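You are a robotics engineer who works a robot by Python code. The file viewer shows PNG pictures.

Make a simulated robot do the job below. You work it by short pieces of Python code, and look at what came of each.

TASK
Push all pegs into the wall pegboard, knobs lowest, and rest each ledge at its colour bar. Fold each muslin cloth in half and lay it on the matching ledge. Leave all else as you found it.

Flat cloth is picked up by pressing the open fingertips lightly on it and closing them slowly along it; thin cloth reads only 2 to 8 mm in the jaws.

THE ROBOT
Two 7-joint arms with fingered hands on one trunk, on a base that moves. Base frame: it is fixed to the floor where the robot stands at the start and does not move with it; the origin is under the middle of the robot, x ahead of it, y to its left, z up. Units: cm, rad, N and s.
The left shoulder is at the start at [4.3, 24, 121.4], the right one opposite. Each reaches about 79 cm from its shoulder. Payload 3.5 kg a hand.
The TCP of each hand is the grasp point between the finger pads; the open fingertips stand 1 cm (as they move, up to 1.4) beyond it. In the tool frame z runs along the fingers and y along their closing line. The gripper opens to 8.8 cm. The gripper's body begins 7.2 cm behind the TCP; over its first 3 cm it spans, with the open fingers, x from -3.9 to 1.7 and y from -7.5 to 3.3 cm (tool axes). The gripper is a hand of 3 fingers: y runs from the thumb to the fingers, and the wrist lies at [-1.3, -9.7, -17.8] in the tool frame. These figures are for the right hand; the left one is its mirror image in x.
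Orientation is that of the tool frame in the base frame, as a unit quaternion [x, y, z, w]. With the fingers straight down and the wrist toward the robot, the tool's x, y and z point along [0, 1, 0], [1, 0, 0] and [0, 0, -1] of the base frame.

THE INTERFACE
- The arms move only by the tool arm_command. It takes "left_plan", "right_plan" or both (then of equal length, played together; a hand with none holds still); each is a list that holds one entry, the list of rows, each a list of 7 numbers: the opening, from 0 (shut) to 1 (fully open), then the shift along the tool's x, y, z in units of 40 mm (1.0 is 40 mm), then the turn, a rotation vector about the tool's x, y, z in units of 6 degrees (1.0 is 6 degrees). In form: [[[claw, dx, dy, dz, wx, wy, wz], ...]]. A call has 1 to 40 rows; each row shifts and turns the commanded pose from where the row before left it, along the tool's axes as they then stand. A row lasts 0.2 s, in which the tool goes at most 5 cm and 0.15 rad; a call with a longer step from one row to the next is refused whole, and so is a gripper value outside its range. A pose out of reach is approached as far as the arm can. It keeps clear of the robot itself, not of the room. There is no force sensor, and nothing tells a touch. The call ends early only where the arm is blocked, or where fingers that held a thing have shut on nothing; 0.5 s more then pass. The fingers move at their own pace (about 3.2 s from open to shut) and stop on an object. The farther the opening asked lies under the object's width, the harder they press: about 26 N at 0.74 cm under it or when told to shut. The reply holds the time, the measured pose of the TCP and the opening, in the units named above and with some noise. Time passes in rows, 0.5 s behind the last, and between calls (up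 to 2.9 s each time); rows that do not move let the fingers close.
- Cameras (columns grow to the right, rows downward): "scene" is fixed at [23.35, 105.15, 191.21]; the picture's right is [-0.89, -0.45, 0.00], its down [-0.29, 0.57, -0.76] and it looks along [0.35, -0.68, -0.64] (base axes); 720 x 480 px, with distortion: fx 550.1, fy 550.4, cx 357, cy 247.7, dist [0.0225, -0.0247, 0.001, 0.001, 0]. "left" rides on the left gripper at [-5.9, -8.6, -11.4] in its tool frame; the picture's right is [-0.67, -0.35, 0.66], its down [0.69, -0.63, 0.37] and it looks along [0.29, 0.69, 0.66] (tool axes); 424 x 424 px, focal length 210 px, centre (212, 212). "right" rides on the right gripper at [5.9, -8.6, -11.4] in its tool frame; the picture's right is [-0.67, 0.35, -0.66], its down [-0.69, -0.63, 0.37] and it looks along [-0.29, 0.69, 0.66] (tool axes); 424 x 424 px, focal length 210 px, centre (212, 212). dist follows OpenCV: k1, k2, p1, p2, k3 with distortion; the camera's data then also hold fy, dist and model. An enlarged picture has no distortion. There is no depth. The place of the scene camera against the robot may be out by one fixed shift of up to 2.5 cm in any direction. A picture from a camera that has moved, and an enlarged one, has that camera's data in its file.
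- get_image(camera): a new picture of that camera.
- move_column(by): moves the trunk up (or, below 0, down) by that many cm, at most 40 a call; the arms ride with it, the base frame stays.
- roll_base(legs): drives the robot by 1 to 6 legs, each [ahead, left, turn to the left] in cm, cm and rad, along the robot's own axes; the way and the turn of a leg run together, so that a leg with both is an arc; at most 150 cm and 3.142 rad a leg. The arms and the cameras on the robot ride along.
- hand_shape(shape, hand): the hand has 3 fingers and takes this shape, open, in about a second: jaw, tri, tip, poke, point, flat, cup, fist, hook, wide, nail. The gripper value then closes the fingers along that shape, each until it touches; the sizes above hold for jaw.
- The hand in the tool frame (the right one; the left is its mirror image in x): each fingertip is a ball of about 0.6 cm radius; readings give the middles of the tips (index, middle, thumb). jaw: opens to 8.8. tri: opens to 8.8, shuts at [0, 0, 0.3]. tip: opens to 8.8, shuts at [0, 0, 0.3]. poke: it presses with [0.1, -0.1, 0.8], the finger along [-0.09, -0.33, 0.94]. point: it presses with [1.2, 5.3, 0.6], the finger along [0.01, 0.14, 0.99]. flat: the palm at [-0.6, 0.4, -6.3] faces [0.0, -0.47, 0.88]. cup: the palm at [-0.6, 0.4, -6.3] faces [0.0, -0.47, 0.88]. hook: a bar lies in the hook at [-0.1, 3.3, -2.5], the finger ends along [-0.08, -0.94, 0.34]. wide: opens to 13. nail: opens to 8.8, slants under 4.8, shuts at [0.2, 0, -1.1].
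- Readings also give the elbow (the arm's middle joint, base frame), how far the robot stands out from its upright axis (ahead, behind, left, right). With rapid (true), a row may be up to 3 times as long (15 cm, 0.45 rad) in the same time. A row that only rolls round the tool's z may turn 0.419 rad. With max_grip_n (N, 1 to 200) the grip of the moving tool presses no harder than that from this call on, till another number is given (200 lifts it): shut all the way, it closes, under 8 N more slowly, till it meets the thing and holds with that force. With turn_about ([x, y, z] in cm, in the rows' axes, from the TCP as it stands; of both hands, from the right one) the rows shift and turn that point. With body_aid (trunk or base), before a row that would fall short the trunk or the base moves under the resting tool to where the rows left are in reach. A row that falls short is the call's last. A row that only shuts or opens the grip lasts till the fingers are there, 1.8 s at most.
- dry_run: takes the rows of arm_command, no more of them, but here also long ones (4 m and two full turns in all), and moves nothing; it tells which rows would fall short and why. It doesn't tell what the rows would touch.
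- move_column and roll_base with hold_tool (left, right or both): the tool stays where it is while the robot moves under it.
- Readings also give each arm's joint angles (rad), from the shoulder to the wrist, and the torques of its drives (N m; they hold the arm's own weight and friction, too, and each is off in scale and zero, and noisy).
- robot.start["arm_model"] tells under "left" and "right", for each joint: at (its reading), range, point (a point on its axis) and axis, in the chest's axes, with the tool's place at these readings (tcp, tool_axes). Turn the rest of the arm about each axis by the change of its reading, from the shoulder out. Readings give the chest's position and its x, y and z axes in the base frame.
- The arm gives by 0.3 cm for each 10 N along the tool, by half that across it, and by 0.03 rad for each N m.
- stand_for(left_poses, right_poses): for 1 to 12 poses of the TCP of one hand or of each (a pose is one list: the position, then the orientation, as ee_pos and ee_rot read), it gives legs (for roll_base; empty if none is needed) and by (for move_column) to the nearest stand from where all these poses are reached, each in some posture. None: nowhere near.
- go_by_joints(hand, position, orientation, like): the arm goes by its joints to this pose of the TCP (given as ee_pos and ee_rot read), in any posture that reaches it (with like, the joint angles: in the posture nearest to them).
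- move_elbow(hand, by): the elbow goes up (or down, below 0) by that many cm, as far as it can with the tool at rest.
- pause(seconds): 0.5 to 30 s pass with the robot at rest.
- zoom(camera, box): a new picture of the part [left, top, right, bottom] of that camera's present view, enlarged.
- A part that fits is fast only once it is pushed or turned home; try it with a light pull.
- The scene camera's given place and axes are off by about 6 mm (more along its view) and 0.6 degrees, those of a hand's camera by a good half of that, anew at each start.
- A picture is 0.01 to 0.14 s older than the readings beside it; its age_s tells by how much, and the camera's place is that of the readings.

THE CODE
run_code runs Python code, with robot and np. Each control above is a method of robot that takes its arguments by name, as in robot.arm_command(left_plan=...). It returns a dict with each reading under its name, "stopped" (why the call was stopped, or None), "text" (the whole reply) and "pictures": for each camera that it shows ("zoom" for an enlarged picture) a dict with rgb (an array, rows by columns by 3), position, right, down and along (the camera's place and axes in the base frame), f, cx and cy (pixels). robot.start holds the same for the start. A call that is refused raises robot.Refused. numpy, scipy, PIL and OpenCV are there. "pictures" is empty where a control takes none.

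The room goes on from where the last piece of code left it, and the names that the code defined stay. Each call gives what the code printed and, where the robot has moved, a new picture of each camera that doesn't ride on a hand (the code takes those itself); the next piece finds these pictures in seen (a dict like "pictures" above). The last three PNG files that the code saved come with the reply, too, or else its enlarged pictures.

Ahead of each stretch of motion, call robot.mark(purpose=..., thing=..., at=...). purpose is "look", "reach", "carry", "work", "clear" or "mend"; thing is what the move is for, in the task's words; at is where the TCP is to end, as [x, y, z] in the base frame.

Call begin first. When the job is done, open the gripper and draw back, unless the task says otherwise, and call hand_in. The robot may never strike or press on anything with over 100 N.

Request:
begin()

```text
The code runs in /workdir/runs/start0.
t: 0.0
left_ee_pos: [46.92, 18.85, 99.61]
left_ee_rot: [0.707, 0.707, -0.001, -0.002]
left_opening: 8.77
left_shape: jaw
left_fingertips: [[-0.52, 4.78, 0.12], [0.92, 4.95, 0.35], [-0.05, -5.02, 0.11]]
left_joint angles: [0.541, -0.18, 0.15, 2.142, 0.71, -2.438, 0.819]
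left_joint torques: [8.93, -0.7, -1.3, 3.75, 0.02, 0.18, -0.05]
left_elbow: [18.7, 17.4, 95.7]
right_ee_pos: [44.84, -13.07, 95.16]
right_ee_rot: [0.707, 0.707, -0.001, 0.0]
right_opening: 8.77
right_shape: jaw
right_fingertips: [[0.5, 4.9, 0.24], [-0.94, 4.98, 0.33], [-0.07, -5.04, 0.1]]
right_joint angles: [0.372, -0.148, -0.134, 2.131, 0.55, -2.234, 0.913]
right_joint torques: [7.95, -1.85, -0.63, 4.0, 0.01, 0.2, 0.1]
right_elbow: [14.4, -18.3, 93.5]
trunk travel left (down, up): [-29.0, 16.5]
robot x, y, heading: [-0.1, -0.09, 0.0]
stands out: [53.0, 23.0, 31.0, 31.0]
chest position: [-0.52, 0.01, 121.4]
chest axes: [[0.9971, 0.0, -0.0757], [0.0, 1.0, -0.0001], [0.0757, 0.0001, 0.9971]]
at 0 s; pictures: scene
```

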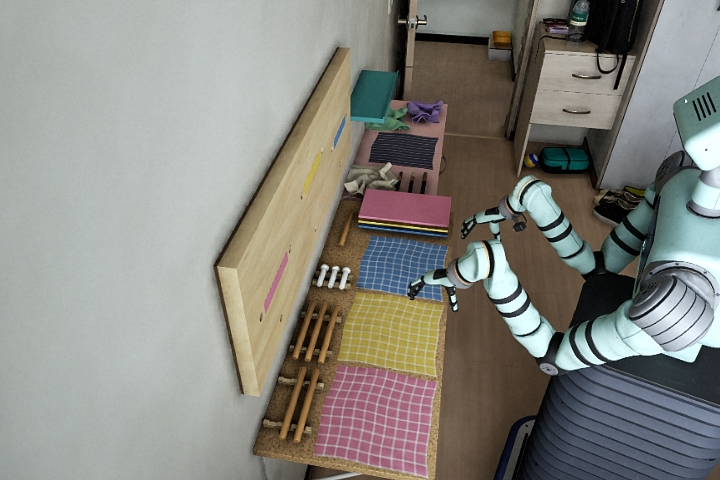

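```python
import pickle, json
from PIL import Image
print(robot.start.keys())
print(robot.start['arm_model'])
print({k:v for k,v in robot.start['pictures']['scene'].items() if k!='rgb'})
def save(p,name,scale=1):
    im=Image.fromarray(p['rgb'])
    if scale!=1: im=im.resize((int(im.width*scale),int(im.height*scale)),Image.LANCZOS)
    im.save(name)
r=robot.get_image(camera='left'); L0=r['pictures']['left']; save(L0,'l0.png',2)
r=robot.get_image(camera='right'); R0=r['pictures']['right']; save(R0,'r0.png',2)
r=robot.zoom(camera='scene',box=[200,30,500,480]); Z=r['pictures']['zoom']; save(Z,'z0.png')
print(Z['rgb'].shape,{k:v for k,v in Z.items() if k!='rgb'})
```

```text
dict_keys(['stopped', 'text', 't', 'left_ee_pos', 'left_ee_rot', 'left_opening', 'left_shape', 'left_fingertips', 'left_joint angles', 'left_joint torques', 'left_elbow', 'right_ee_pos', 'right_ee_rot', 'right_opening', 'right_shape', 'right_fingertips', 'right_joint angles', 'right_joint torques', 'right_elbow', 'trunk travel left (down, up)', 'robot x, y, heading', 'stands out', 'chest position', 'chest axes', 'pictures', 'arm_model'])
{'left': {'at': [0.54105, -0.17959, 0.14957, 2.14204, 0.71, -2.43788, 0.81838], 'range': [[-1.15192, 2.96706], [-0.40143, 2.56563], [-2.56563, 2.56563], [0.03491, 2.51327], [-2.86234, 2.86234], [-2.86234, 2.86234], [-3.00197, 3.00197]], 'point': [[3.74, 17.29, 0.11], [4.76, 23.94, 0.38], [8.91, 21.99, -7.41], [21.12, 17.42, -24.21], [28.13, 17.9, -17.68], [37.74, 20.06, -0.92], [41.37, 20.07, -5.05]], 'axis': [[0.0006, -0.9553, -0.2956], [0.8562, -0.1522, 0.4938], [-0.4587, 0.216, 0.8619], [-0.1076, -0.9764, 0.1874], [-0.494, -0.1111, -0.8623], [-0.8047, -0.5921, -0.0427], [-0.6601, -0.0019, 0.7512]], 'slides': [False, False, False, False, False, False, False], 'tcp': [48.73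, 18.83, -17.93], 'tool_axes': [[-0.0005, 1.0, 0.002], [0.9972, 0.0004, 0.0751], [0.0751, 0.002, -0.9972]]}, 'right': {'at': [0.37158, -0.14818, -0.13439, 2.13175, 0.5496, -2.23437, 0.91281], 'range': [[-1.15192, 2.96706], [-0.40143, 2.56563], [-2.56563, 2.56563], [0.03491, 2.51327], [-2.86234, 2.86234], [-2.86234, 2.86234], [-3.00197, 3.00197]], 'point': [[3.74, -17.31, 0.1], [4.46, -24.01, 0.23], [7.43, -22.51, -8.16], [16.97, -18.33, -26.71], [24.55, -16.53, -21.11], [35.98, -14.33, -5.54], [39.62, -14.34, -9.67]], 'axis': [[-0.0006, -0.9554, 0.2954], [-0.931, -0.1073, -0.3488], [0.3291, 0.1659, -0.9296], [0.2809, -0.9571, -0.0713], [0.5883, 0.113, 0.8007], [0.8447, -0.5295, 0.0788], [0.6613, -0.0013, -0.7501]], 'slides': [False, False, False, False, False, False, False], 'tcp': [47.01, -13.09, -22.53], 'tool_axes': [[0.0, 1.0, -0.0016], [0.9971, 0.0001, 0.0767], [0.0767, -0.0016, -0.9971]]}}
{'position': array([ 23.35, 105.15, 191.21]), 'right': array([-0.8914, -0.4531,  0.    ]), 'down': array([-0.292 ,  0.5744, -0.7647]), 'along': array([ 0.3465, -0.6817, -0.6444]), 'f': 550.1, 'cx': 357.0, 'cy': 247.7, 'fy': 550.4, 'dist': array([ 0.0225, -0.0247,  0.001 ,  0.001 ,  0.    ]), 'model': 'radial', 'age_s': 0.09}
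(482, 720, 3) {'position': array([ 23.35, 105.15, 191.21]), 'right': array([-0.8914, -0.4531,  0.    ]), 'down': array([-0.292 ,  0.5744, -0.7647]), 'along': array([ 0.3465, -0.6817, -0.6444]), 'f': 591.6, 'cx': 367.5, 'cy': 233.4, 'age_s': 0.09}
at 0 s; pictures: l0.png, r0.png, z0.png
```

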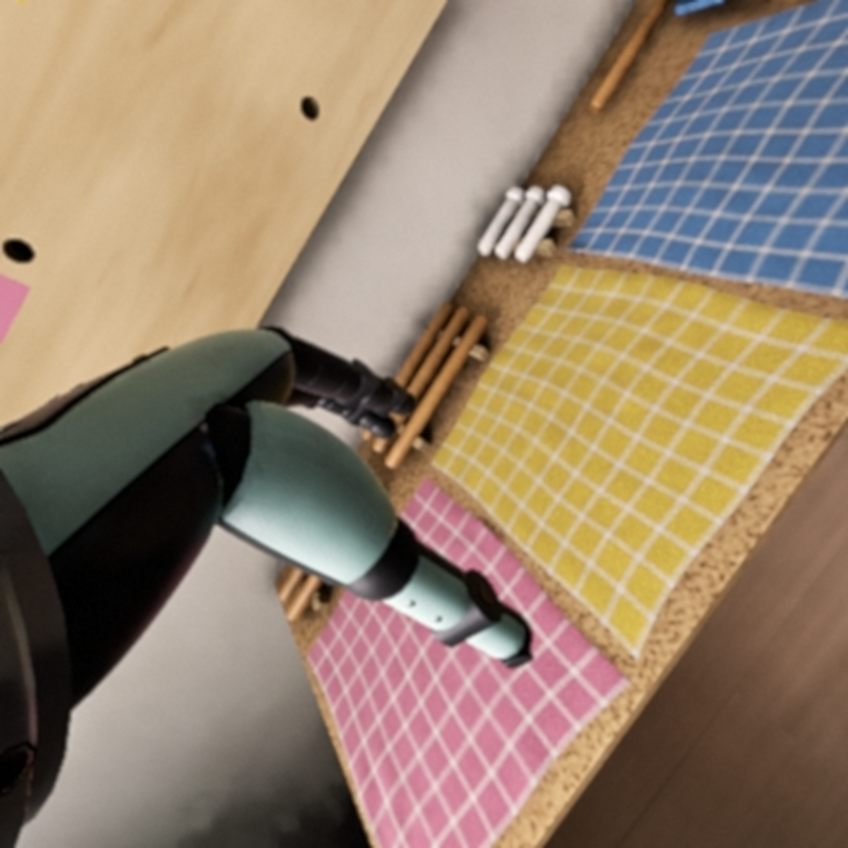

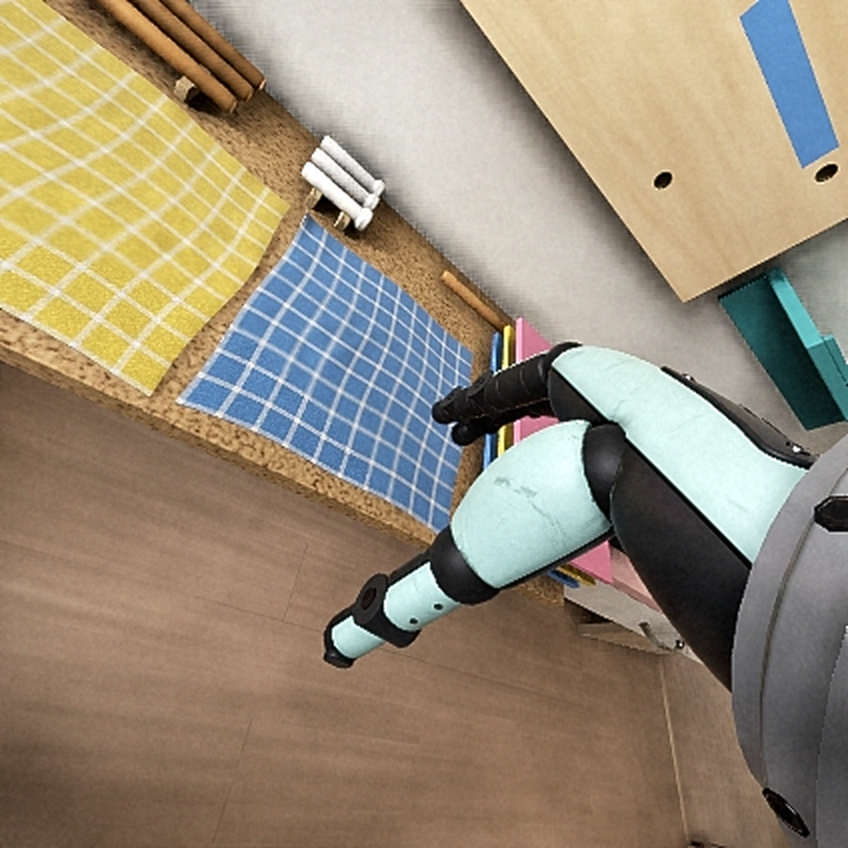

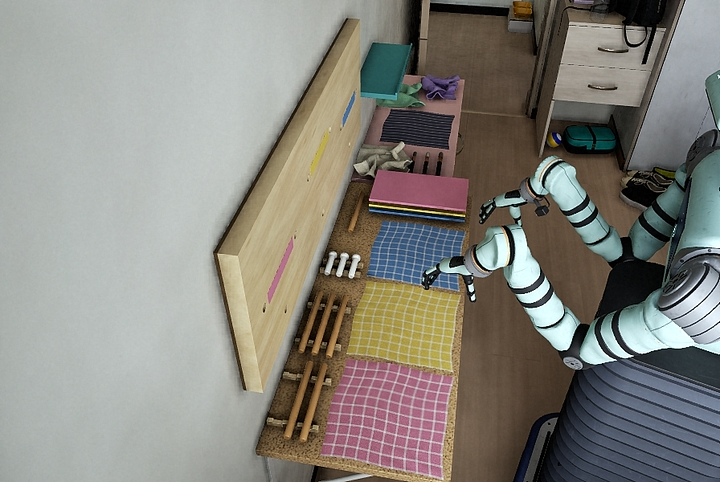

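```python
ZS={}
def zoom(cam,box,name,scale=1):
    r=robot.zoom(camera=cam,box=box); p=r['pictures']['zoom']; ZS[name]=p; save(p,name+'.png',scale); print(name,p['rgb'].shape,p['f'],p['cx'],p['cy']); return p
zoom('scene',[250,290,370,460],'zA',1.5)
zoom('scene',[300,170,470,300],'zB',1.5)
zoom('scene',[210,210,330,400],'zC',1.5)
```

```text
zA (482, 720, 3) 1567.9 493.8 -120.4
zB (482, 720, 3) 2041.2 256.2 288.2
zC (482, 720, 3) 1399.2 581.0 95.8
at 0 s; pictures: zA.png, zB.png, zC.png
```

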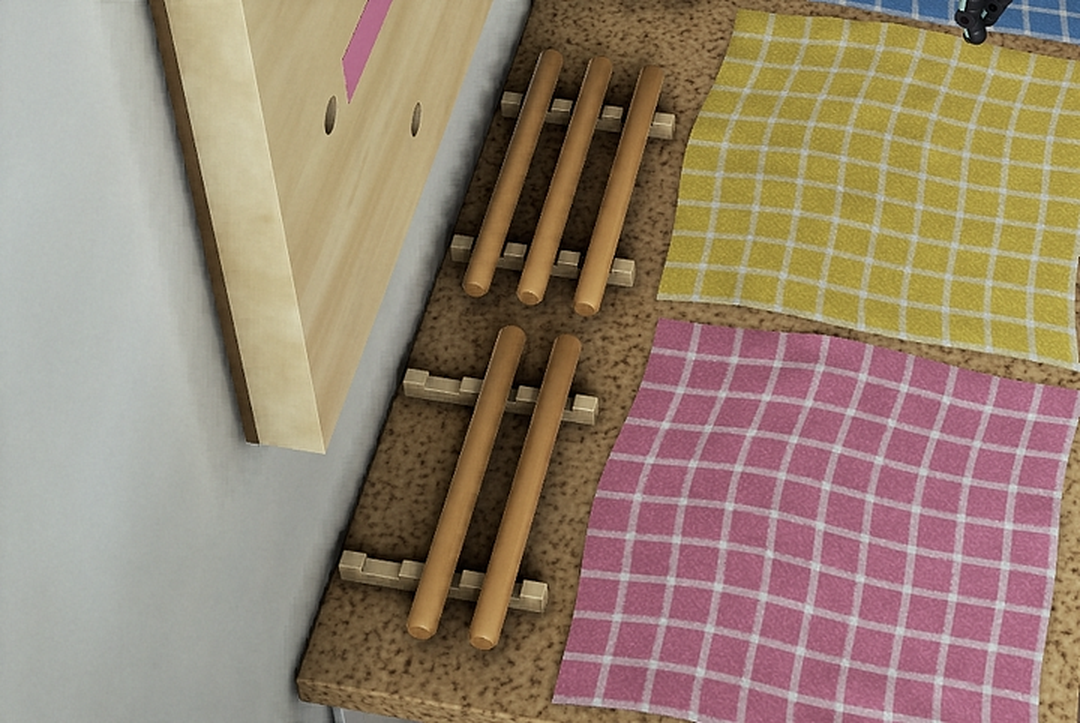

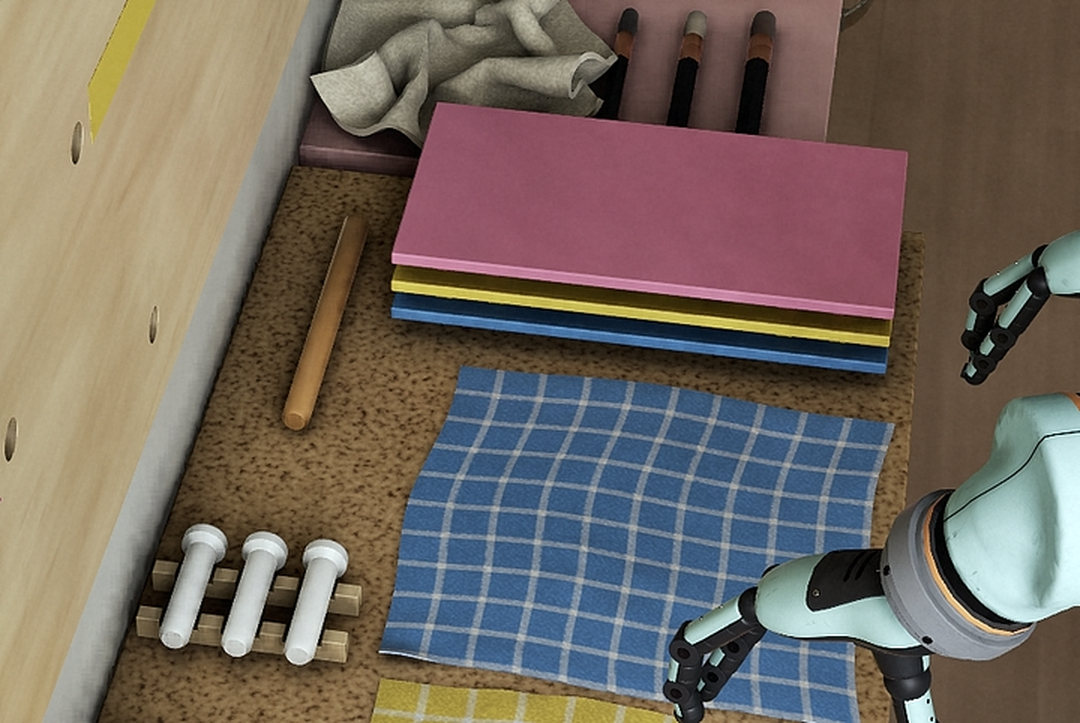

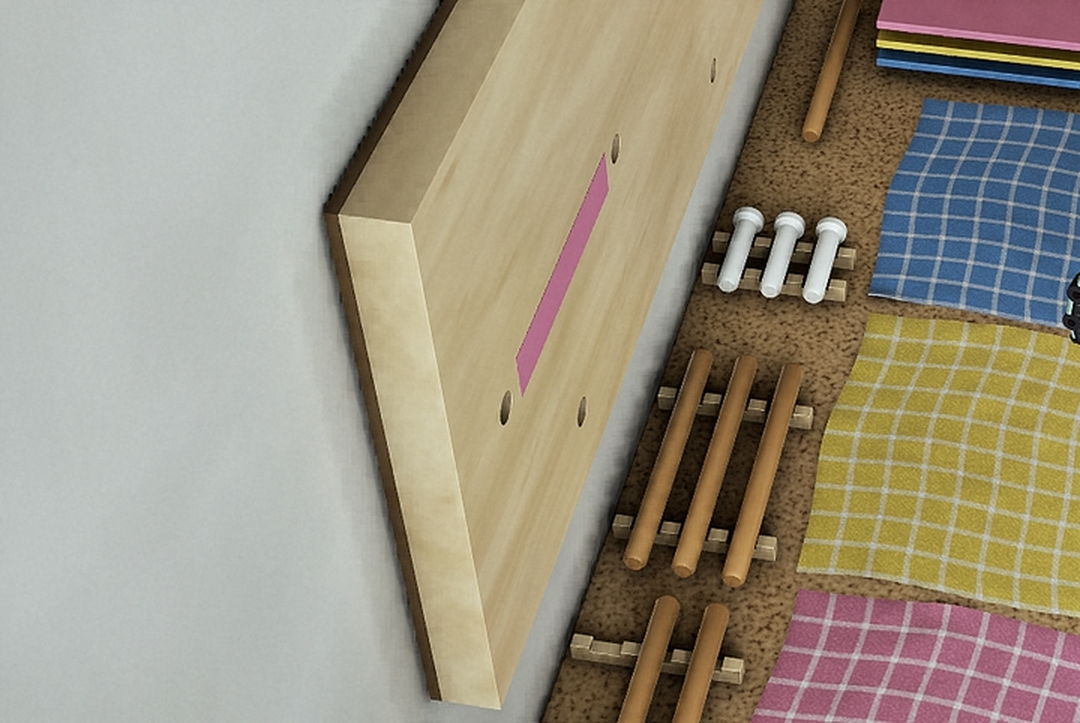

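```python
zoom('scene',[270,40,400,260],'zD',1.5)
zoom('scene',[350,175,460,250],'zE',1.5)
zoom('scene',[300,270,470,480],'zF',1.5)
```

```text
zD (482, 720, 3) 1207.9 408.3 455.1
zE (482, 720, 3) 3538.3 51.7 467.1
zF (482, 720, 3) 1269.2 295.5 -51.4
at 0 s; pictures: zD.png, zE.png, zF.png
```

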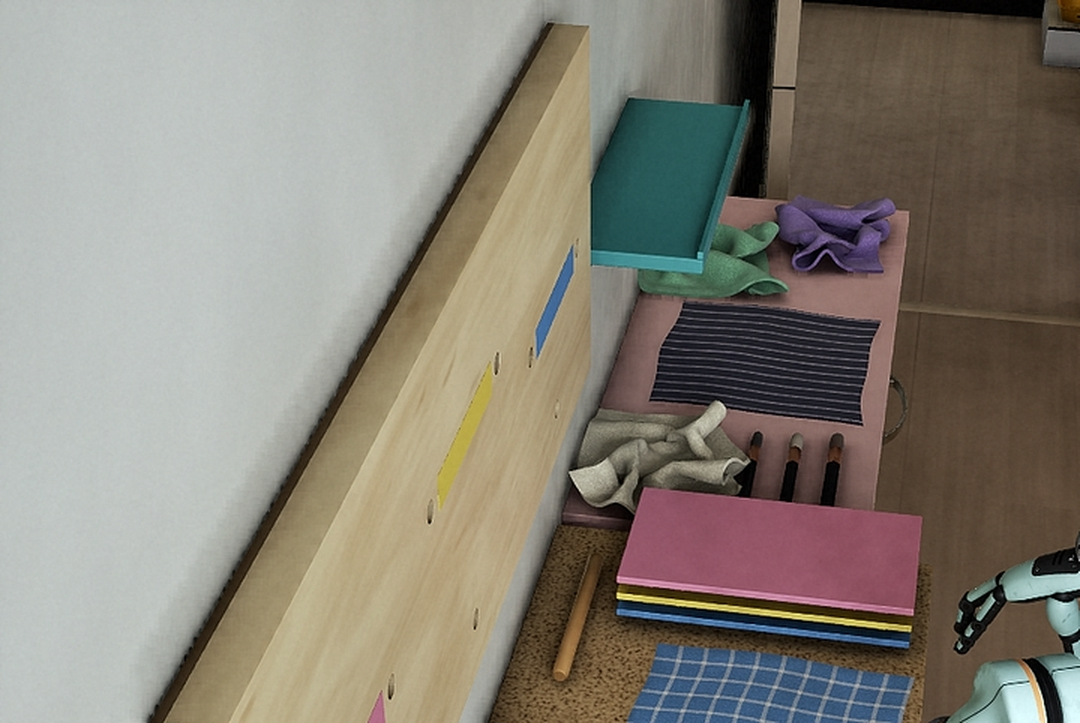

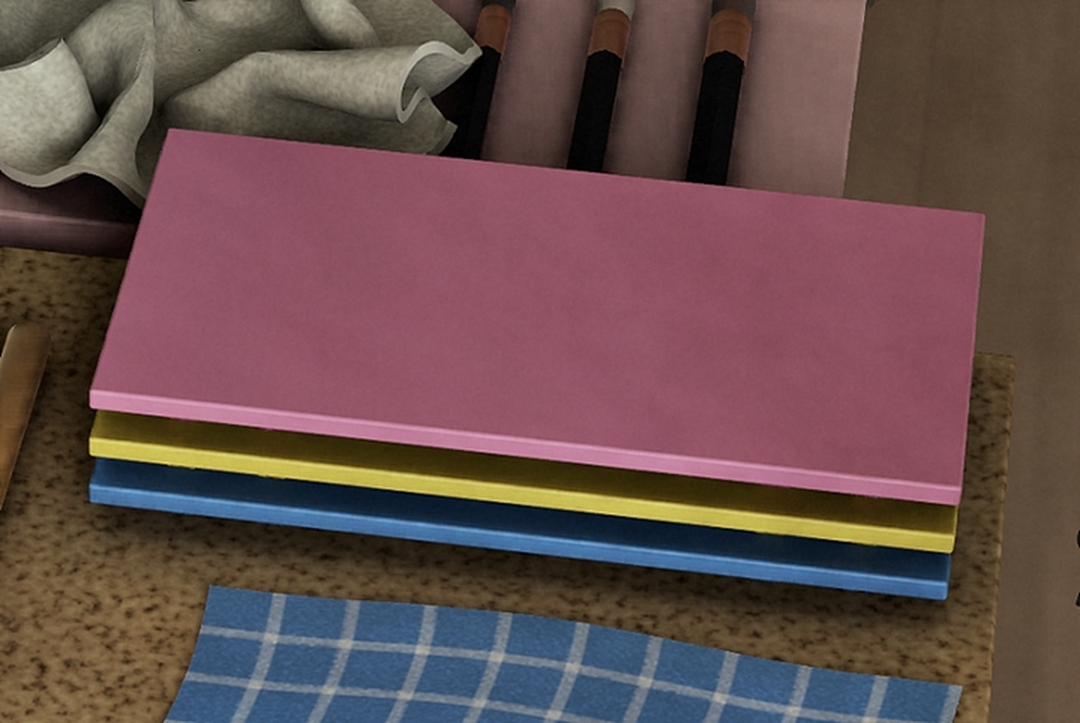

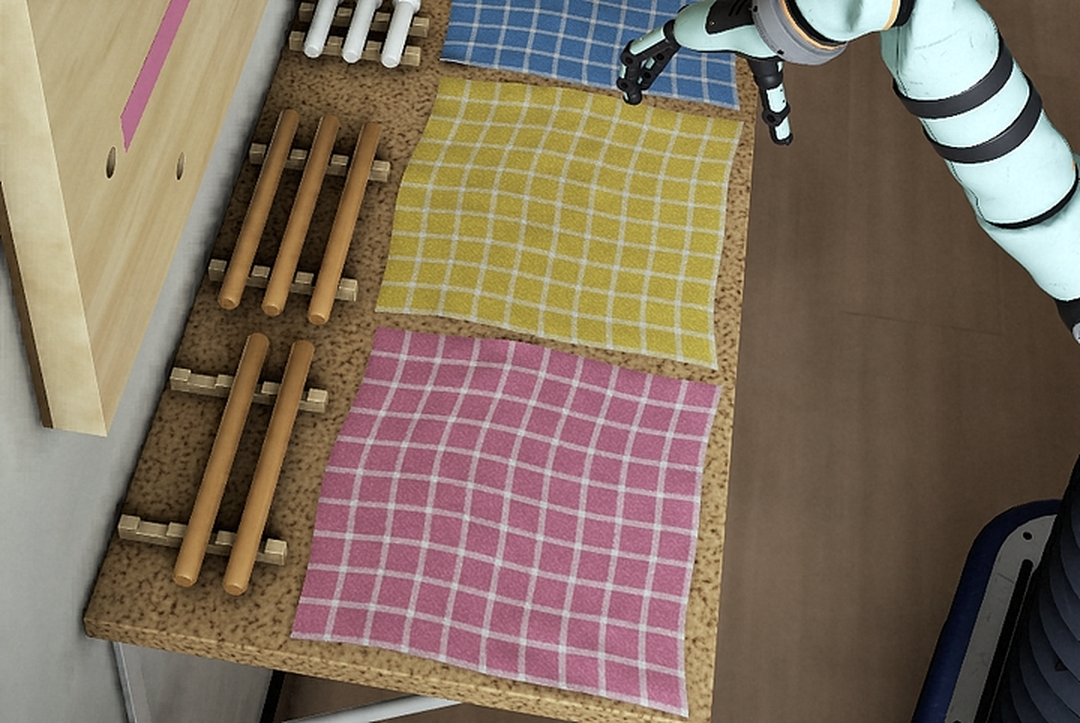

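```python
import cv2
from scipy.spatial.transform import Rotation as Rot
from scipy.optimize import least_squares
np.set_printoptions(precision=2,suppress=True,linewidth=160)
def axes(p): 
    M=np.array([p['right'],p['down'],p['along']],float); return M
def ray(p,u,v,s=1):
    # u,v in picture scaled by s
    u=(u+0.5)/s-0.5; v=(v+0.5)/s-0.5
    fy=p.get('fy',p['f'])
    x=(u-p['cx'])/p['f']; y=(v-p['cy'])/fy
    if 'dist' in p and p['dist'] is not None:
        K=np.array([[p['f'],0,p['cx']],[0,fy,p['cy']],[0,0,1]])
        x,y=cv2.undistortPoints(np.array([[[u,v]]],float),K,np.array(p['dist'],float))[0,0]
    d=axes(p).T@np.array([x,y,1]); return np.array(p['position'],float), d/np.linalg.norm(d)
def proj(p,X,s=1):
    c=axes(p)@(np.array(X,float)-p['position'])
    x,y=c[0]/c[2],c[1]/c[2]
    if 'dist' in p and p['dist'] is not None:
        k1,k2,p1,p2,k3=p['dist']; r2=x*x+y*y; k=1+k1*r2+k2*r2*r2+k3*r2**3
        x,y=x*k+2*p1*x*y+p2*(r2+2*x*x), y*k+p1*(r2+2*y*y)+2*p2*x*y
    return np.array([(p['f']*x+p['cx']+.5)*s-.5,(p.get('fy',p['f'])*y+p['cy']+.5)*s-.5])
def tri(*rays):
    A=np.zeros((3,3)); b=np.zeros(3)
    for o,d in rays:
        P=np.eye(3)-np.outer(d,d); A+=P; b+=P@o
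    X=np.linalg.solve(A,b)
    return X,[round(float(np.linalg.norm(np.cross(X-o,d))),2) for o,d in rays]
def hit(r,ax,val):
    o,d=r; return o+d*(val-o[ax])/d[ax]
zoom('left',[212,0,424,212],'lA',2)
zoom('right',[0,0,240,240],'rA',2)
zoom('right',[212,0,424,212],'rB',2)
print({k:v for k,v in L0.items() if k!='rgb'})
print({k:v for k,v in R0.items() if k!='rgb'})
```

```text
lA (424, 424, 3) 420.0 0.0 424.0
rA (424, 424, 3) 371.0 374.5 374.5
rB (424, 424, 3) 420.0 0.0 424.0
{'position': array([ 38.39,  12.96, 111.06]), 'right': array([-0.35, -0.67, -0.66]), 'down': array([-0.63,  0.69, -0.36]), 'along': array([ 0.69,  0.29, -0.66]), 'f': 210.0, 'cx': 212.0, 'cy': 212.0, 'age_s': 0.03}
{'position': array([ 36.28,  -7.17, 106.52]), 'right': array([ 0.35, -0.67,  0.66]), 'down': array([-0.63, -0.69, -0.36]), 'along': array([ 0.69, -0.28, -0.66]), 'f': 210.0, 'cx': 212.0, 'cy': 212.0, 'age_s': 0.023}
at 0 s; pictures: lA.png, rA.png, rB.png
```

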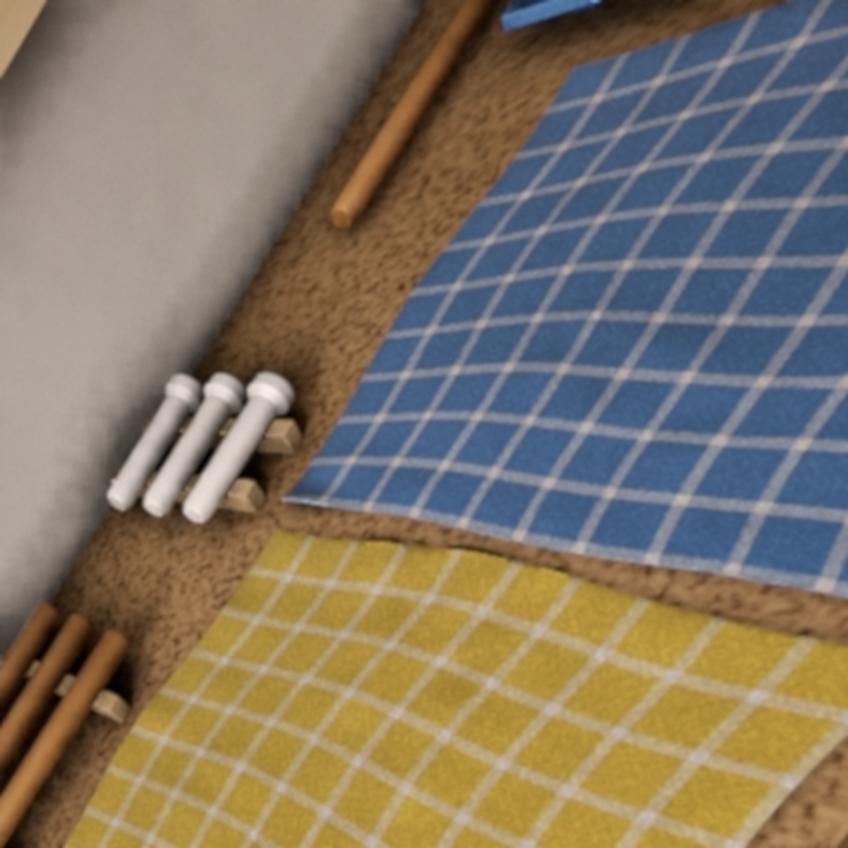

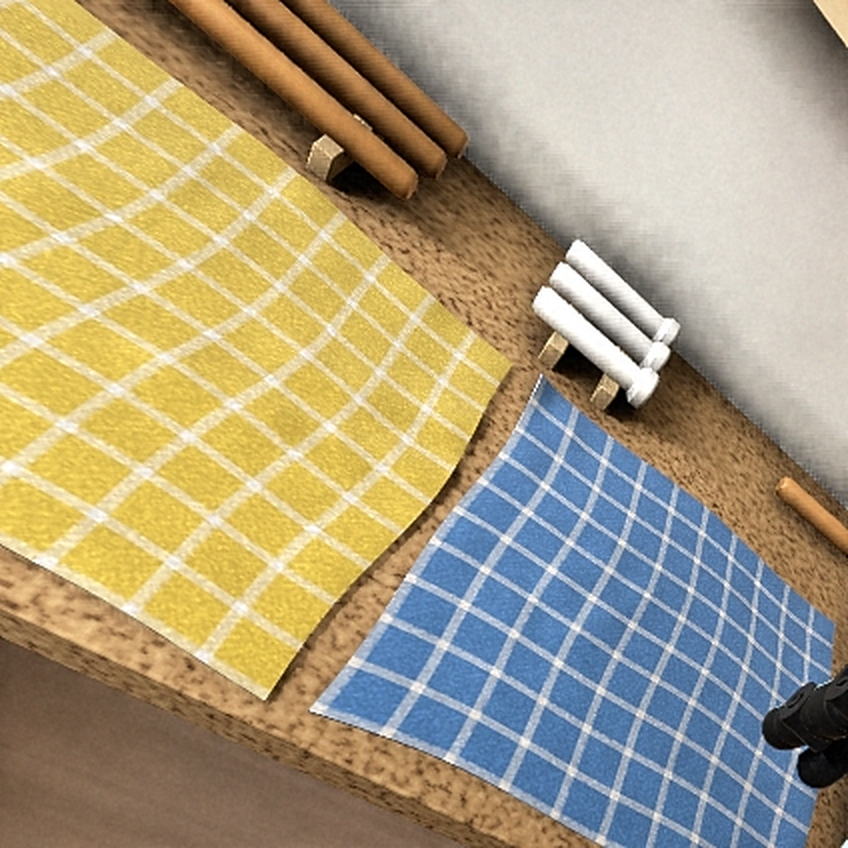

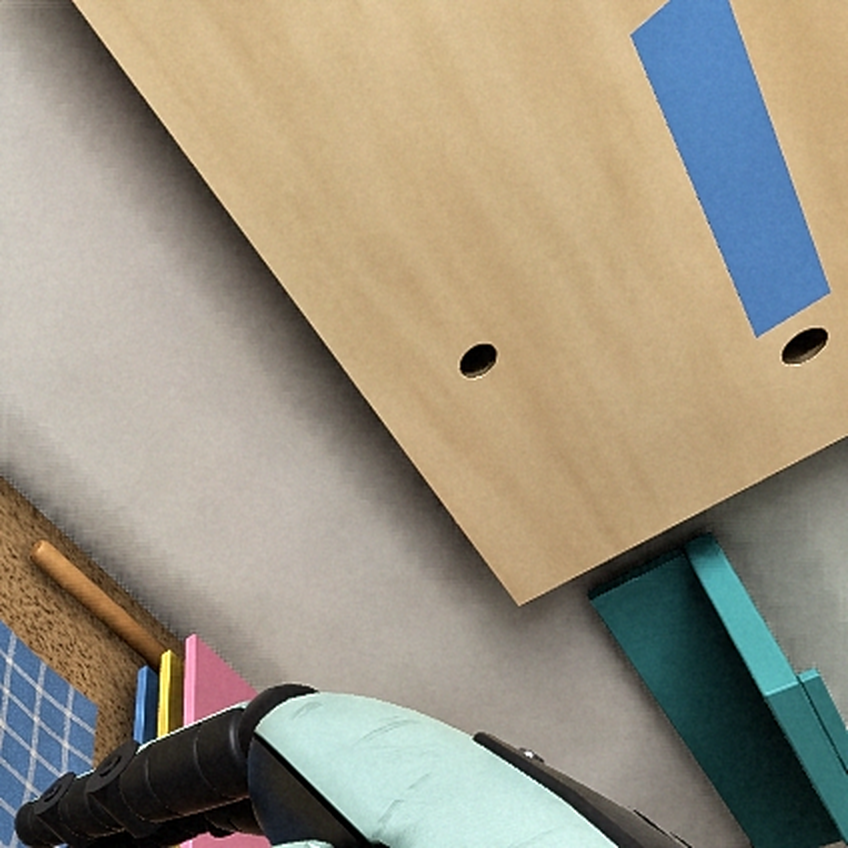

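```python
def ray(p,u,v,s=1):
    u=u/s; v=v/s
    fy=p.get('fy',p['f'])
    x=(u-p['cx'])/p['f']; y=(v-p['cy'])/fy
    if p.get('dist') is not None:
        K=np.array([[p['f'],0,p['cx']],[0,fy,p['cy']],[0,0,1]])
        x,y=cv2.undistortPoints(np.array([[[u,v]]],float),K,np.array(p['dist'],float))[0,0]
    d=axes(p).T@np.array([x,y,1]); return np.array(p['position'],float), d/np.linalg.norm(d)
def proj(p,X,s=1):
    c=axes(p)@(np.array(X,float)-p['position'])
    x,y=c[0]/c[2],c[1]/c[2]
    if p.get('dist') is not None:
        k1,k2,p1,p2,k3=p['dist']; r2=x*x+y*y; k=1+k1*r2+k2*r2*r2+k3*r2**3
        x,y=x*k+2*p1*x*y+p2*(r2+2*x*x), y*k+p1*(r2+2*y*y)+2*p2*x*y
    return np.array([(p['f']*x+p['cx'])*s,(p.get('fy',p['f'])*y+p['cy'])*s])
np.set_printoptions(precision=3,suppress=True,linewidth=160)
ZS['L0']=L0; ZS['R0']=R0
print(axes(L0),axes(R0))
SC=lambda n: 1.5 if n[0]=='z' else 2
F={
'blueFL':[('lA',284,499),('rA',541,375),('zB',380,653)],
'yelFR':[('lA',275,533),('rA',511,368),('zB',379,680),('zA',737,11)],
'loose+':[('lA',341,217),('rA',783,486),('zB',294,421)],
'yelNR':[('rA',268,700),('zF',742,122)],
'blueNL':[('rA',311,711),('zF',738,108)],
'kM':[('L0',310,108),('zC',713,71),('zB',154,324)],
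'pR':[('L0',18,250),('zC',615,149),('zB',10,439)],
'kR':[('rB',478,360),('zD',556,408)],
'bR':[('rB',804,346),('zD',576,247)],
'yelNL':[('L0',637,657),('zF',717,369)],
'pinkNR':[('L0',627,682),('zF',721,386)],
'pinkFR':[('L0',426,479),('zF',375,328)],
'yelFL':[('L0',432,463),('zF',376,311)],
'pinkFL':[('L0',308,656),('zF',291,637)],
'blueFR':[('lA',571,68),('rA',834,624),('zB',463,366)],
'k1tip':[('lA',196,513),('rA',540,296),('zB',298,656)],
'barB_LB':[('rB',631,36),('zD',536,360)],
'ledgeP':[('rB',187,637),('zE',90,390)],
}
for k,v in F.items():
    X,e=tri(*[ray(ZS[n],u,w,SC(n)) for n,u,w in v]); print(k,X,e)
```

```text
[[-0.35  -0.668 -0.657]
 [-0.632  0.686 -0.361]
 [ 0.692  0.288 -0.662]] [[ 0.351 -0.669  0.655]
 [-0.629 -0.686 -0.364]
 [ 0.693 -0.285 -0.662]]
blueFL [75.215  3.123 78.855] [0.13, 0.54, 0.67]
yelFR [74.67   4.396 78.33 ] [0.35, 0.78, 0.6, 0.51]
loose+ [ 88.343 -11.414  78.958] [0.07, 0.52, 0.55]
yelNR [50.158 -2.14  78.7  ] [0.54, 0.54]
blueNL [50.911 -3.34  78.79 ] [0.61, 0.61]
kM [ 83.166  11.041 103.858] [0.43, 0.16, 0.27]
pR [ 76.731  31.867 115.07 ] [0.53, 0.24, 0.28]
kR [ 92.623 -19.405 103.411] [0.47, 0.47]
bR [ 95.595 -29.172 114.511] [0.37, 0.37]
yelNL [43.258 21.833 79.092] [0.49, 0.49]
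pinkNR [42.439 23.235 79.321] [0.5, 0.5]
pinkFR [66.731 29.927 78.785] [0.68, 0.68]
yelFL [67.596 28.41  78.749] [0.51, 0.51]
pinkFL [59.903 53.48  78.856] [0.62, 0.62]
blueFR [ 82.214 -20.869  78.39 ] [0.06, 0.63, 0.57]
k1tip [78.326  6.389 80.157] [0.18, 0.45, 0.63]
barB_LB [ 90.158 -11.682 113.105] [0.4, 0.4]
ledgeP [ 87.568 -21.987  83.786] [0.79, 0.79]
at 0 s; pictures: none, as the robot has not moved
```

```python
def camof(n): return {'z':'scene','l':'left','L':'left','r':'right','R':'right'}[n[0]]
def corr(p,c):
    q=dict(p); R=Rot.from_rotvec(c[3:]).as_matrix()
    q['position']=np.array(p['position'])+c[:3]
    for k in('right','down','along'): q[k]=R@np.array(p[k])
    return q
names=list(F); X0=np.array([tri(*[ray(ZS[n],u,w,SC(n)) for n,u,w in F[k]])[0] for k in names])
def res(x):
    C={'scene':x[0:6],'left':x[6:12],'right':x[12:18]}; X=x[18:].reshape(-1,3); r=[]
    for k,Xi in zip(names,X):
        for n,u,w in F[k]:
            r+=list((proj(corr(ZS[n],C[camof(n)]),Xi,SC(n))-[u,w])/1.5)
    r+=list(x[0:3]/1.3)+list(x[3:6]/0.008)
    for o in(6,12): r+=list(x[o:o+3]/0.25)+list(x[o+3:o+6]/0.005)
    return np.array(r)
s=least_squares(res,np.r_[np.zeros(18),X0.ravel()],loss='soft_l1')
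print(s.x[:18].reshape(3,6), np.abs(s.fun).max(), np.sqrt(np.mean(s.fun**2)))
CS={'scene':s.x[0:6],'left':s.x[6:12],'right':s.x[12:18]}
PX=dict(zip(names,s.x[18:].reshape(-1,3)))
B=np.array([PX[k] for k in('kM','pR','kR','bR','barB_LB')])
d=np.polyfit(B[:,1],B[:,0],1); TH=np.arctan(-d[0]); print('TH',TH)
def RW(): return Rot.from_euler('z',TH).as_matrix()
W=lambda X: RW().T@np.array(X,float)
Bs=lambda X: RW()@np.array(X,float)
for k in names: print(k,W(PX[k]))
```

```text
[[-0.994  0.158 -0.122  0.002  0.002  0.003]
 [ 0.078 -0.015 -0.152  0.004  0.002 -0.003]
 [-0.046  0.009  0.16  -0.003 -0.002  0.001]] 3.9259145897706085 0.552479720351547
TH 0.29588982612288817
blueFL [ 72.488 -18.662  78.782]
yelFR [ 72.278 -17.186  78.125]
loose+ [ 80.628 -36.175  78.992]
yelNR [ 47.119 -16.482  78.23 ]
blueNL [ 47.453 -17.836  78.316]
kM [ 82.144 -13.32  103.399]
pR [ 82.152   8.168 114.454]
kR [ 82.19  -44.782 103.417]
bR [ 82.142 -54.787 114.446]
yelNL [47.432  8.585 78.43 ]
pinkNR [47.053 10.185 78.667]
pinkFR [72.266  9.404 78.404]
yelFL [72.582  7.759 78.361]
pinkFL [72.622 34.069 78.48 ]
blueFR [ 72.01  -43.294  78.521]
k1tip [ 76.391 -16.453  80.082]
barB_LB [ 82.095 -36.831 112.976]
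ledgeP [ 76.737 -45.967  84.065]
at 0 s; pictures: none, as the robot has not moved
```

```python
def cray(n,u,v,s=None):
    p=corr(ZS[n],CS[camof(n)]); o,d=ray(p,u,v,s or SC(n)); return W(o),W(d)
def hz(n,u,v,z,s=None): return hit(cray(n,u,v,s),2,z)
def hx(n,u,v,x,s=None): return hit(cray(n,u,v,s),0,x)
NB=82.15
for k,v in dict(pL=('zC',505,408),pL2=('zA',330,115),kL=('zC',582,412),kL2=('zA',416,119),pR=('zC',615,149),kM=('zC',713,71),yL=('zD',430,511),yL2=('zB',76,143),yR=('zD',497,364),bL=('zD',530,357),bR=('zD',576,247),kR=('zD',556,408),
   boardTL=('zC',412,223),boardBL=('zC',500,709),boardTR=('zD',588,26),boardBR=('rB',520,605),
   pbar1=('zC',516,359),pbar2=('zC',523,398),pbar3=('zC',604,153),pbar4=('zC',608,189),ybar1=('zB',88,85),ybar2=('zB',92,144),bbar1=('rB',757,338),bbar2=('rB',830,292)).items(): print(k,hx(*v,NB))
print('board back', hit(cray('zC',340,214),1,W(Bs(hx('zC',412,223,NB)))[1]), hit(cray('zC',324,211),1,hx('zC',412,223,NB)[1]))
print('table')
for v in [('zF',84,618),('zF',712,718),('zB',925,233),('zB',294,167),('zA',530,10)]: print(hz(*v,78.2))
print('cloth')
for k,v in dict(pinkNL=('zF',688,716),blueNR=('zB',895,424)).items(): print(k,hz(*v,78.4))
print('pegs')
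for z in (80.2,80.7):
  for v in [('zA',420,631),('zA',512,335),('zA',484,641),('zA',568,345),('zA',475,289),('zA',551,58),('zA',529,297),('zA',601,65),('zA',586,309),('zA',652,73)]: print(z,hz(*v,z))
print('loose',hz('zB',294,421,79.1),hz('zB',356,222,79.1))
print('knobs')
for v in [('zB',173,640),('zB',205,540),('zB',236,647),('zB',265,548),('zB',298,656),('zB',326,556)]: print(hz(*v,80.1))
print('ledge')
for v in [('zE',90,390),('zE',168,128),('zE',985,214),('zE',961,488)]: print(hz(*v,84.06))
for v in [('zE',90,390),('zE',90,407),('zE',90,438),('zE',90,455),('zE',90,485),('zE',90,501)]: print(hit(cray(*v),1,-45.97))
```

```text
pL [ 82.15   28.26  114.553]
pL2 [ 82.15   28.252 114.581]
kL [ 82.15   18.259 103.497]
kL2 [ 82.15   18.28  103.597]
pR [ 82.15    8.166 114.41 ]
kM [ 82.15  -13.227 103.378]
yL [ 82.15   -3.457 120.392]
yL2 [ 82.15   -3.451 120.358]
yR [ 82.15  -23.705 120.136]
bL [ 82.15  -34.888 114.366]
bR [ 82.15  -54.851 114.413]
kR [ 82.15  -44.639 103.524]
boardTL [ 82.15   34.314 132.303]
boardBL [82.15  34.843 98.829]
boardTR [ 82.15  -61.509 132.232]
boardBR [ 82.15  -61.318  98.56 ]
pbar1 [ 82.15   26.053 115.747]
pbar2 [ 82.15   25.944 112.81 ]
pbar3 [ 82.15   10.054 115.703]
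pbar4 [ 82.15   10.034 113.029]
ybar1 [ 82.15   -5.712 121.657]
ybar2 [ 82.15   -5.658 118.794]
bbar1 [ 82.15  -52.899 113.061]
bbar2 [ 82.15  -52.827 115.831]
board back [ 85.291  34.314 132.302] [ 85.983  34.314 132.36 ]
table
[86.033 34.992 78.2  ]
[45.949 34.544 78.2  ]
[ 46.015 -61.559  78.2  ]
[ 85.772 -61.54   78.2  ]
[ 86.055 -14.716  78.2  ]
cloth
pinkNL [47.419 34.782 78.4  ]
blueNR [ 46.912 -42.555  78.4  ]
pegs
80.2 [79.994 32.386 80.2  ]
80.2 [80.003 13.238 80.2  ]
80.2 [76.583 32.35  80.2  ]
80.2 [76.646 13.356 80.2  ]
80.2 [82.984 10.385 80.2  ]
80.2 [83.032 -8.738 80.2  ]
80.2 [79.704 10.394 80.2  ]
80.2 [79.689 -8.701 80.2  ]
80.2 [76.206 10.656 80.2  ]
80.2 [76.285 -8.589 80.2  ]
80.7 [79.868 32.664 80.7  ]
80.7 [79.877 13.603 80.7  ]
80.7 [76.473 32.629 80.7  ]
80.7 [76.535 13.72  80.7  ]
80.7 [82.845 10.763 80.7  ]
80.7 [82.893 -8.274 80.7  ]
80.7 [79.58  10.772 80.7  ]
80.7 [79.565 -8.237 80.7  ]
80.7 [76.098 11.033 80.7  ]
80.7 [76.176 -8.126 80.7  ]
loose [ 80.567 -35.927  79.1  ] [ 80.589 -55.257  79.1  ]
knobs
[ 82.987 -16.342  80.1  ]
[ 83.051 -24.162  80.1  ]
[ 79.659 -16.413  80.1  ]
[ 79.742 -24.109  80.1  ]
[ 76.368 -16.33   80.1  ]
[ 76.399 -24.067  80.1  ]
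ledge
[ 76.742 -46.014  84.06 ]
[ 76.716 -61.825  84.06 ]
[ 47.72  -61.628  84.06 ]
[ 47.746 -45.816  84.06 ]
[ 76.734 -45.97   84.094]
[ 76.733 -45.97   83.381]
[ 76.73  -45.97   82.072]
[ 76.729 -45.97   81.349]
[ 76.726 -45.97   80.063]
[ 76.724 -45.97   79.373]
at 0 s; pictures: none, as the robot has not moved
```

```python
zoom('scene',[395,160,565,330],'zG',1.5)
zoom('scene',[420,240,720,480],'zH',1.5)
zoom('right',[230,240,350,360],'rC',2)
```

```text
zG (482, 720, 3) 1561.8 11.8 248.8
zH (482, 720, 3) 1110.2 -29.8 15.8
rC (424, 424, 3) 742.0 -63.6 -98.9
at 0 s; pictures: zG.png, zH.png, rC.png
```

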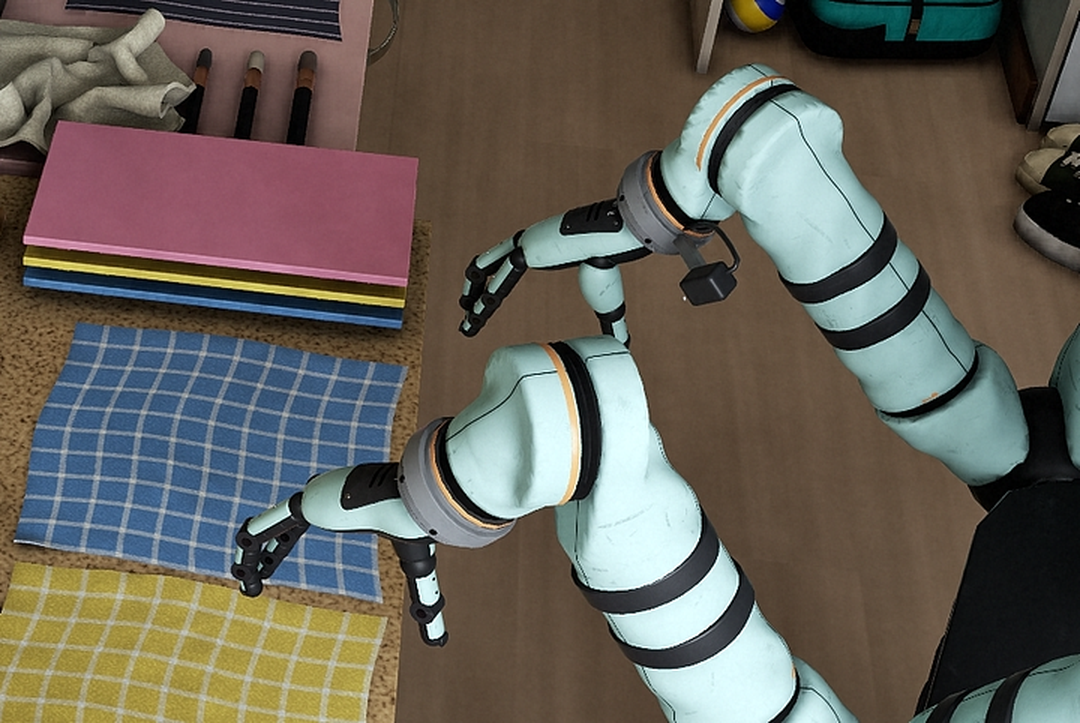

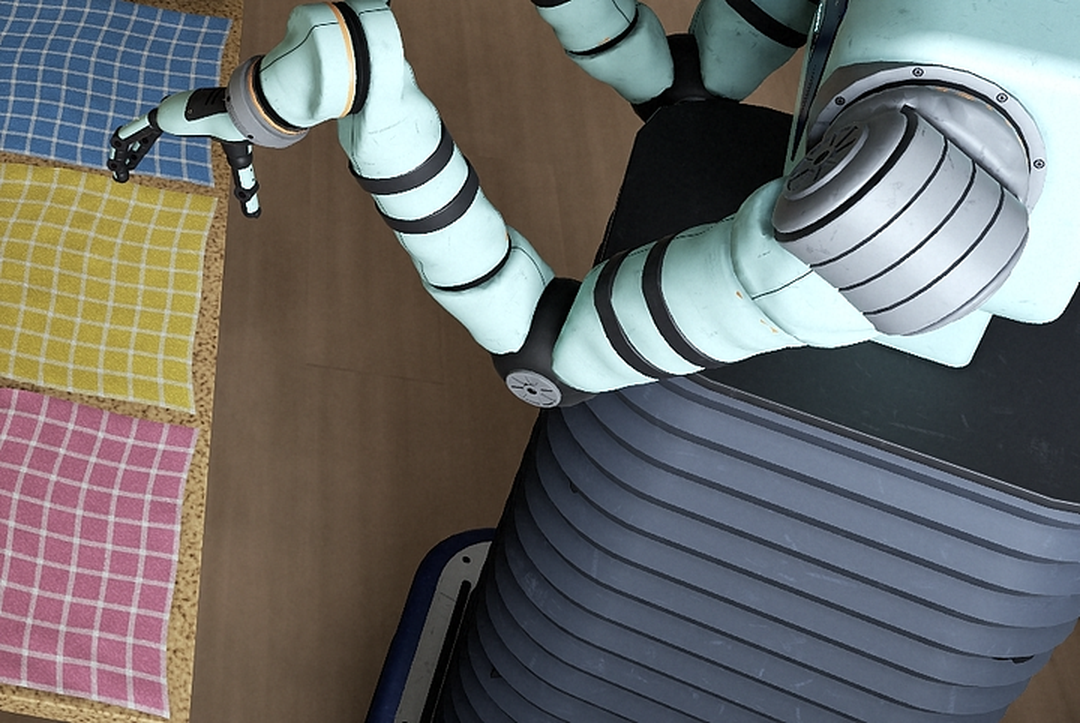

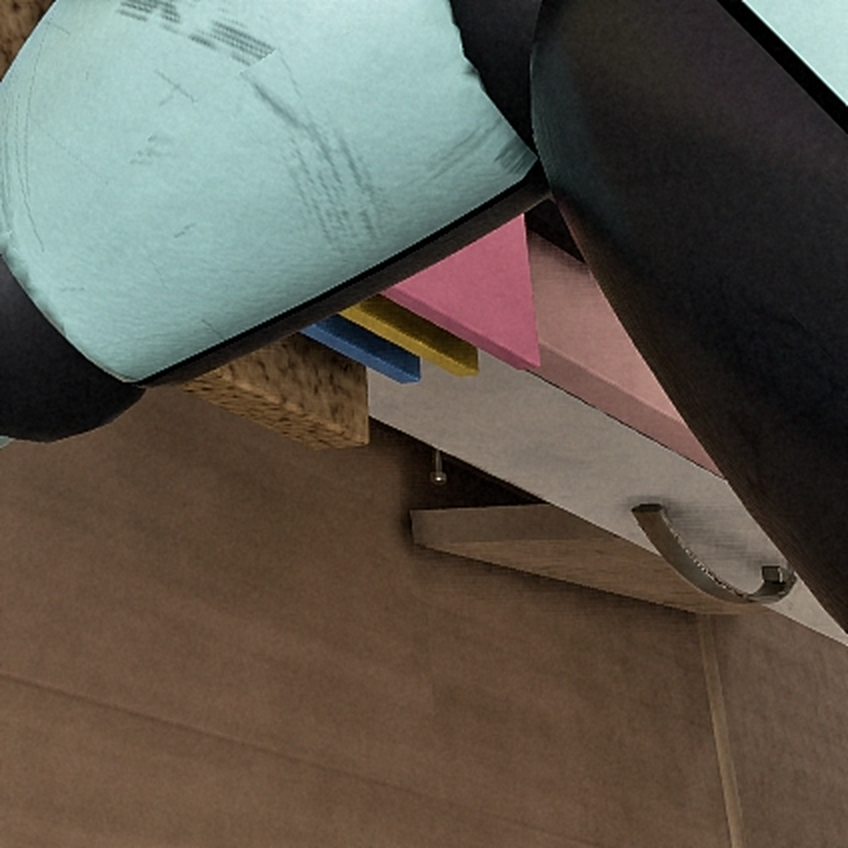

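```python
for z in (10,15,20): print('base',z,Bs(hz('zH',420,570,z)),Bs(hz('zH',366,720,z)),Bs(hz('zH',492,530,z)))
for z in (70,75,80,85): print('top',z,Bs(hz('zH',638,132,z)),Bs(hz('zH',662,105,z)),Bs(hz('zH',600,260,z)),Bs(hz('zH',700,382,z)),Bs(hz('zH',1070,502,z)))
AM=robot.start['arm_model']
def fk(h,q,full=False):
    m=AM[h]; R=np.eye(3); t=np.zeros(3); P=[];A=[]
    for i in range(7):
        a=np.array(m['axis'][i]); a=a/np.linalg.norm(a); p=np.array(m['point'][i])
        P.append(R@p+t); A.append(R@a)
        Ri=Rot.from_rotvec(a*(q[i]-m['at'][i])).as_matrix()
        t=R@(p-Ri@p)+t; R=R@Ri
    X=R@np.array(m['tcp'])+t; T=R@np.array(m['tool_axes']).T
    return (X,T,np.array(P),np.array(A)) if full else (X,T)
S=robot.start
for h in('left','right'):
    X,T,P,A=fk(h,S[h+'_joint angles'],True); C=np.array(S['chest axes']).T
    print(C@X+S['chest position'],Rot.from_matrix(C@T).as_quat(),C@P[3]+S['chest position'],S[h+'_elbow'])
    print(np.linalg.norm(P[3]-P[1]),np.linalg.norm(P[5]-P[3]),T.T@(P[5]-X),T.T@A[6])
import inspect
print([m for m in dir(robot) if not m.startswith('_')])
```

```text
base 10 [ 22.806 -19.427  10.   ] [23.202  1.945 10.   ] [ 16.342 -28.944  10.   ]
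base 15 [ 22.793 -15.983  15.   ] [23.179  4.799 15.   ] [ 16.508 -25.237  15.   ]
base 20 [ 22.781 -12.539  20.   ] [23.156  7.653 20.   ] [ 16.674 -21.53   20.   ]
top 70 [ 15.973 -38.858  70.   ] [ 14.433 -44.284  70.   ] [ 16.089 -18.89   70.   ] [ 5.306 -8.122 70.   ] [-24.26  -9.3   70.  ]
top 75 [ 16.237 -32.905  75.   ] [ 14.76  -38.107  75.   ] [ 16.348 -13.761  75.   ] [ 6.01  -3.438 75.   ] [-22.335  -4.568  75.   ]
top 80 [ 16.5   -26.952  80.   ] [ 15.087 -31.93   80.   ] [16.607 -8.633 80.   ] [ 6.715  1.245 80.   ] [-20.41    0.165  80.   ]
top 85 [ 16.764 -20.999  85.   ] [ 15.414 -25.753  85.   ] [16.866 -3.504 85.   ] [ 7.419  5.929 85.   ] [-18.485   4.897  85.   ]
[46.708 18.836 99.824] [ 0.707  0.707  0.    -0.001] [18.702 17.417 95.66 ] [18.7, 17.4, 95.7]
30.246125480066322 28.73357095802747 [  1.27   -9.681 -17.785] [-0.    -0.602 -0.799]
[ 44.665 -13.08   95.372] [ 0.707  0.707 -0.     0.001] [ 14.391 -18.327  93.488] [14.4, -18.3, 93.5]
30.241132486139946 28.732368293844345 [ -1.267  -9.695 -17.785] [-0.     0.602  0.799]
['Refused', 'start']
at 0 s; pictures: none, as the robot has not moved
```

```python
zoom('scene',[280,240,400,320],'zI',1.5)
zoom('right',[300,55,424,125],'rD',2)
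zoom('right',[135,55,207,127],'rE',2)
```

```text
zI (482, 720, 3) 3301.0 462.1 47.4
rD (424, 424, 3) 718.1 -300.9 629.2
rE (424, 424, 3) 1236.7 453.4 924.6
at 0 s; pictures: zI.png, rD.png, rE.png
```

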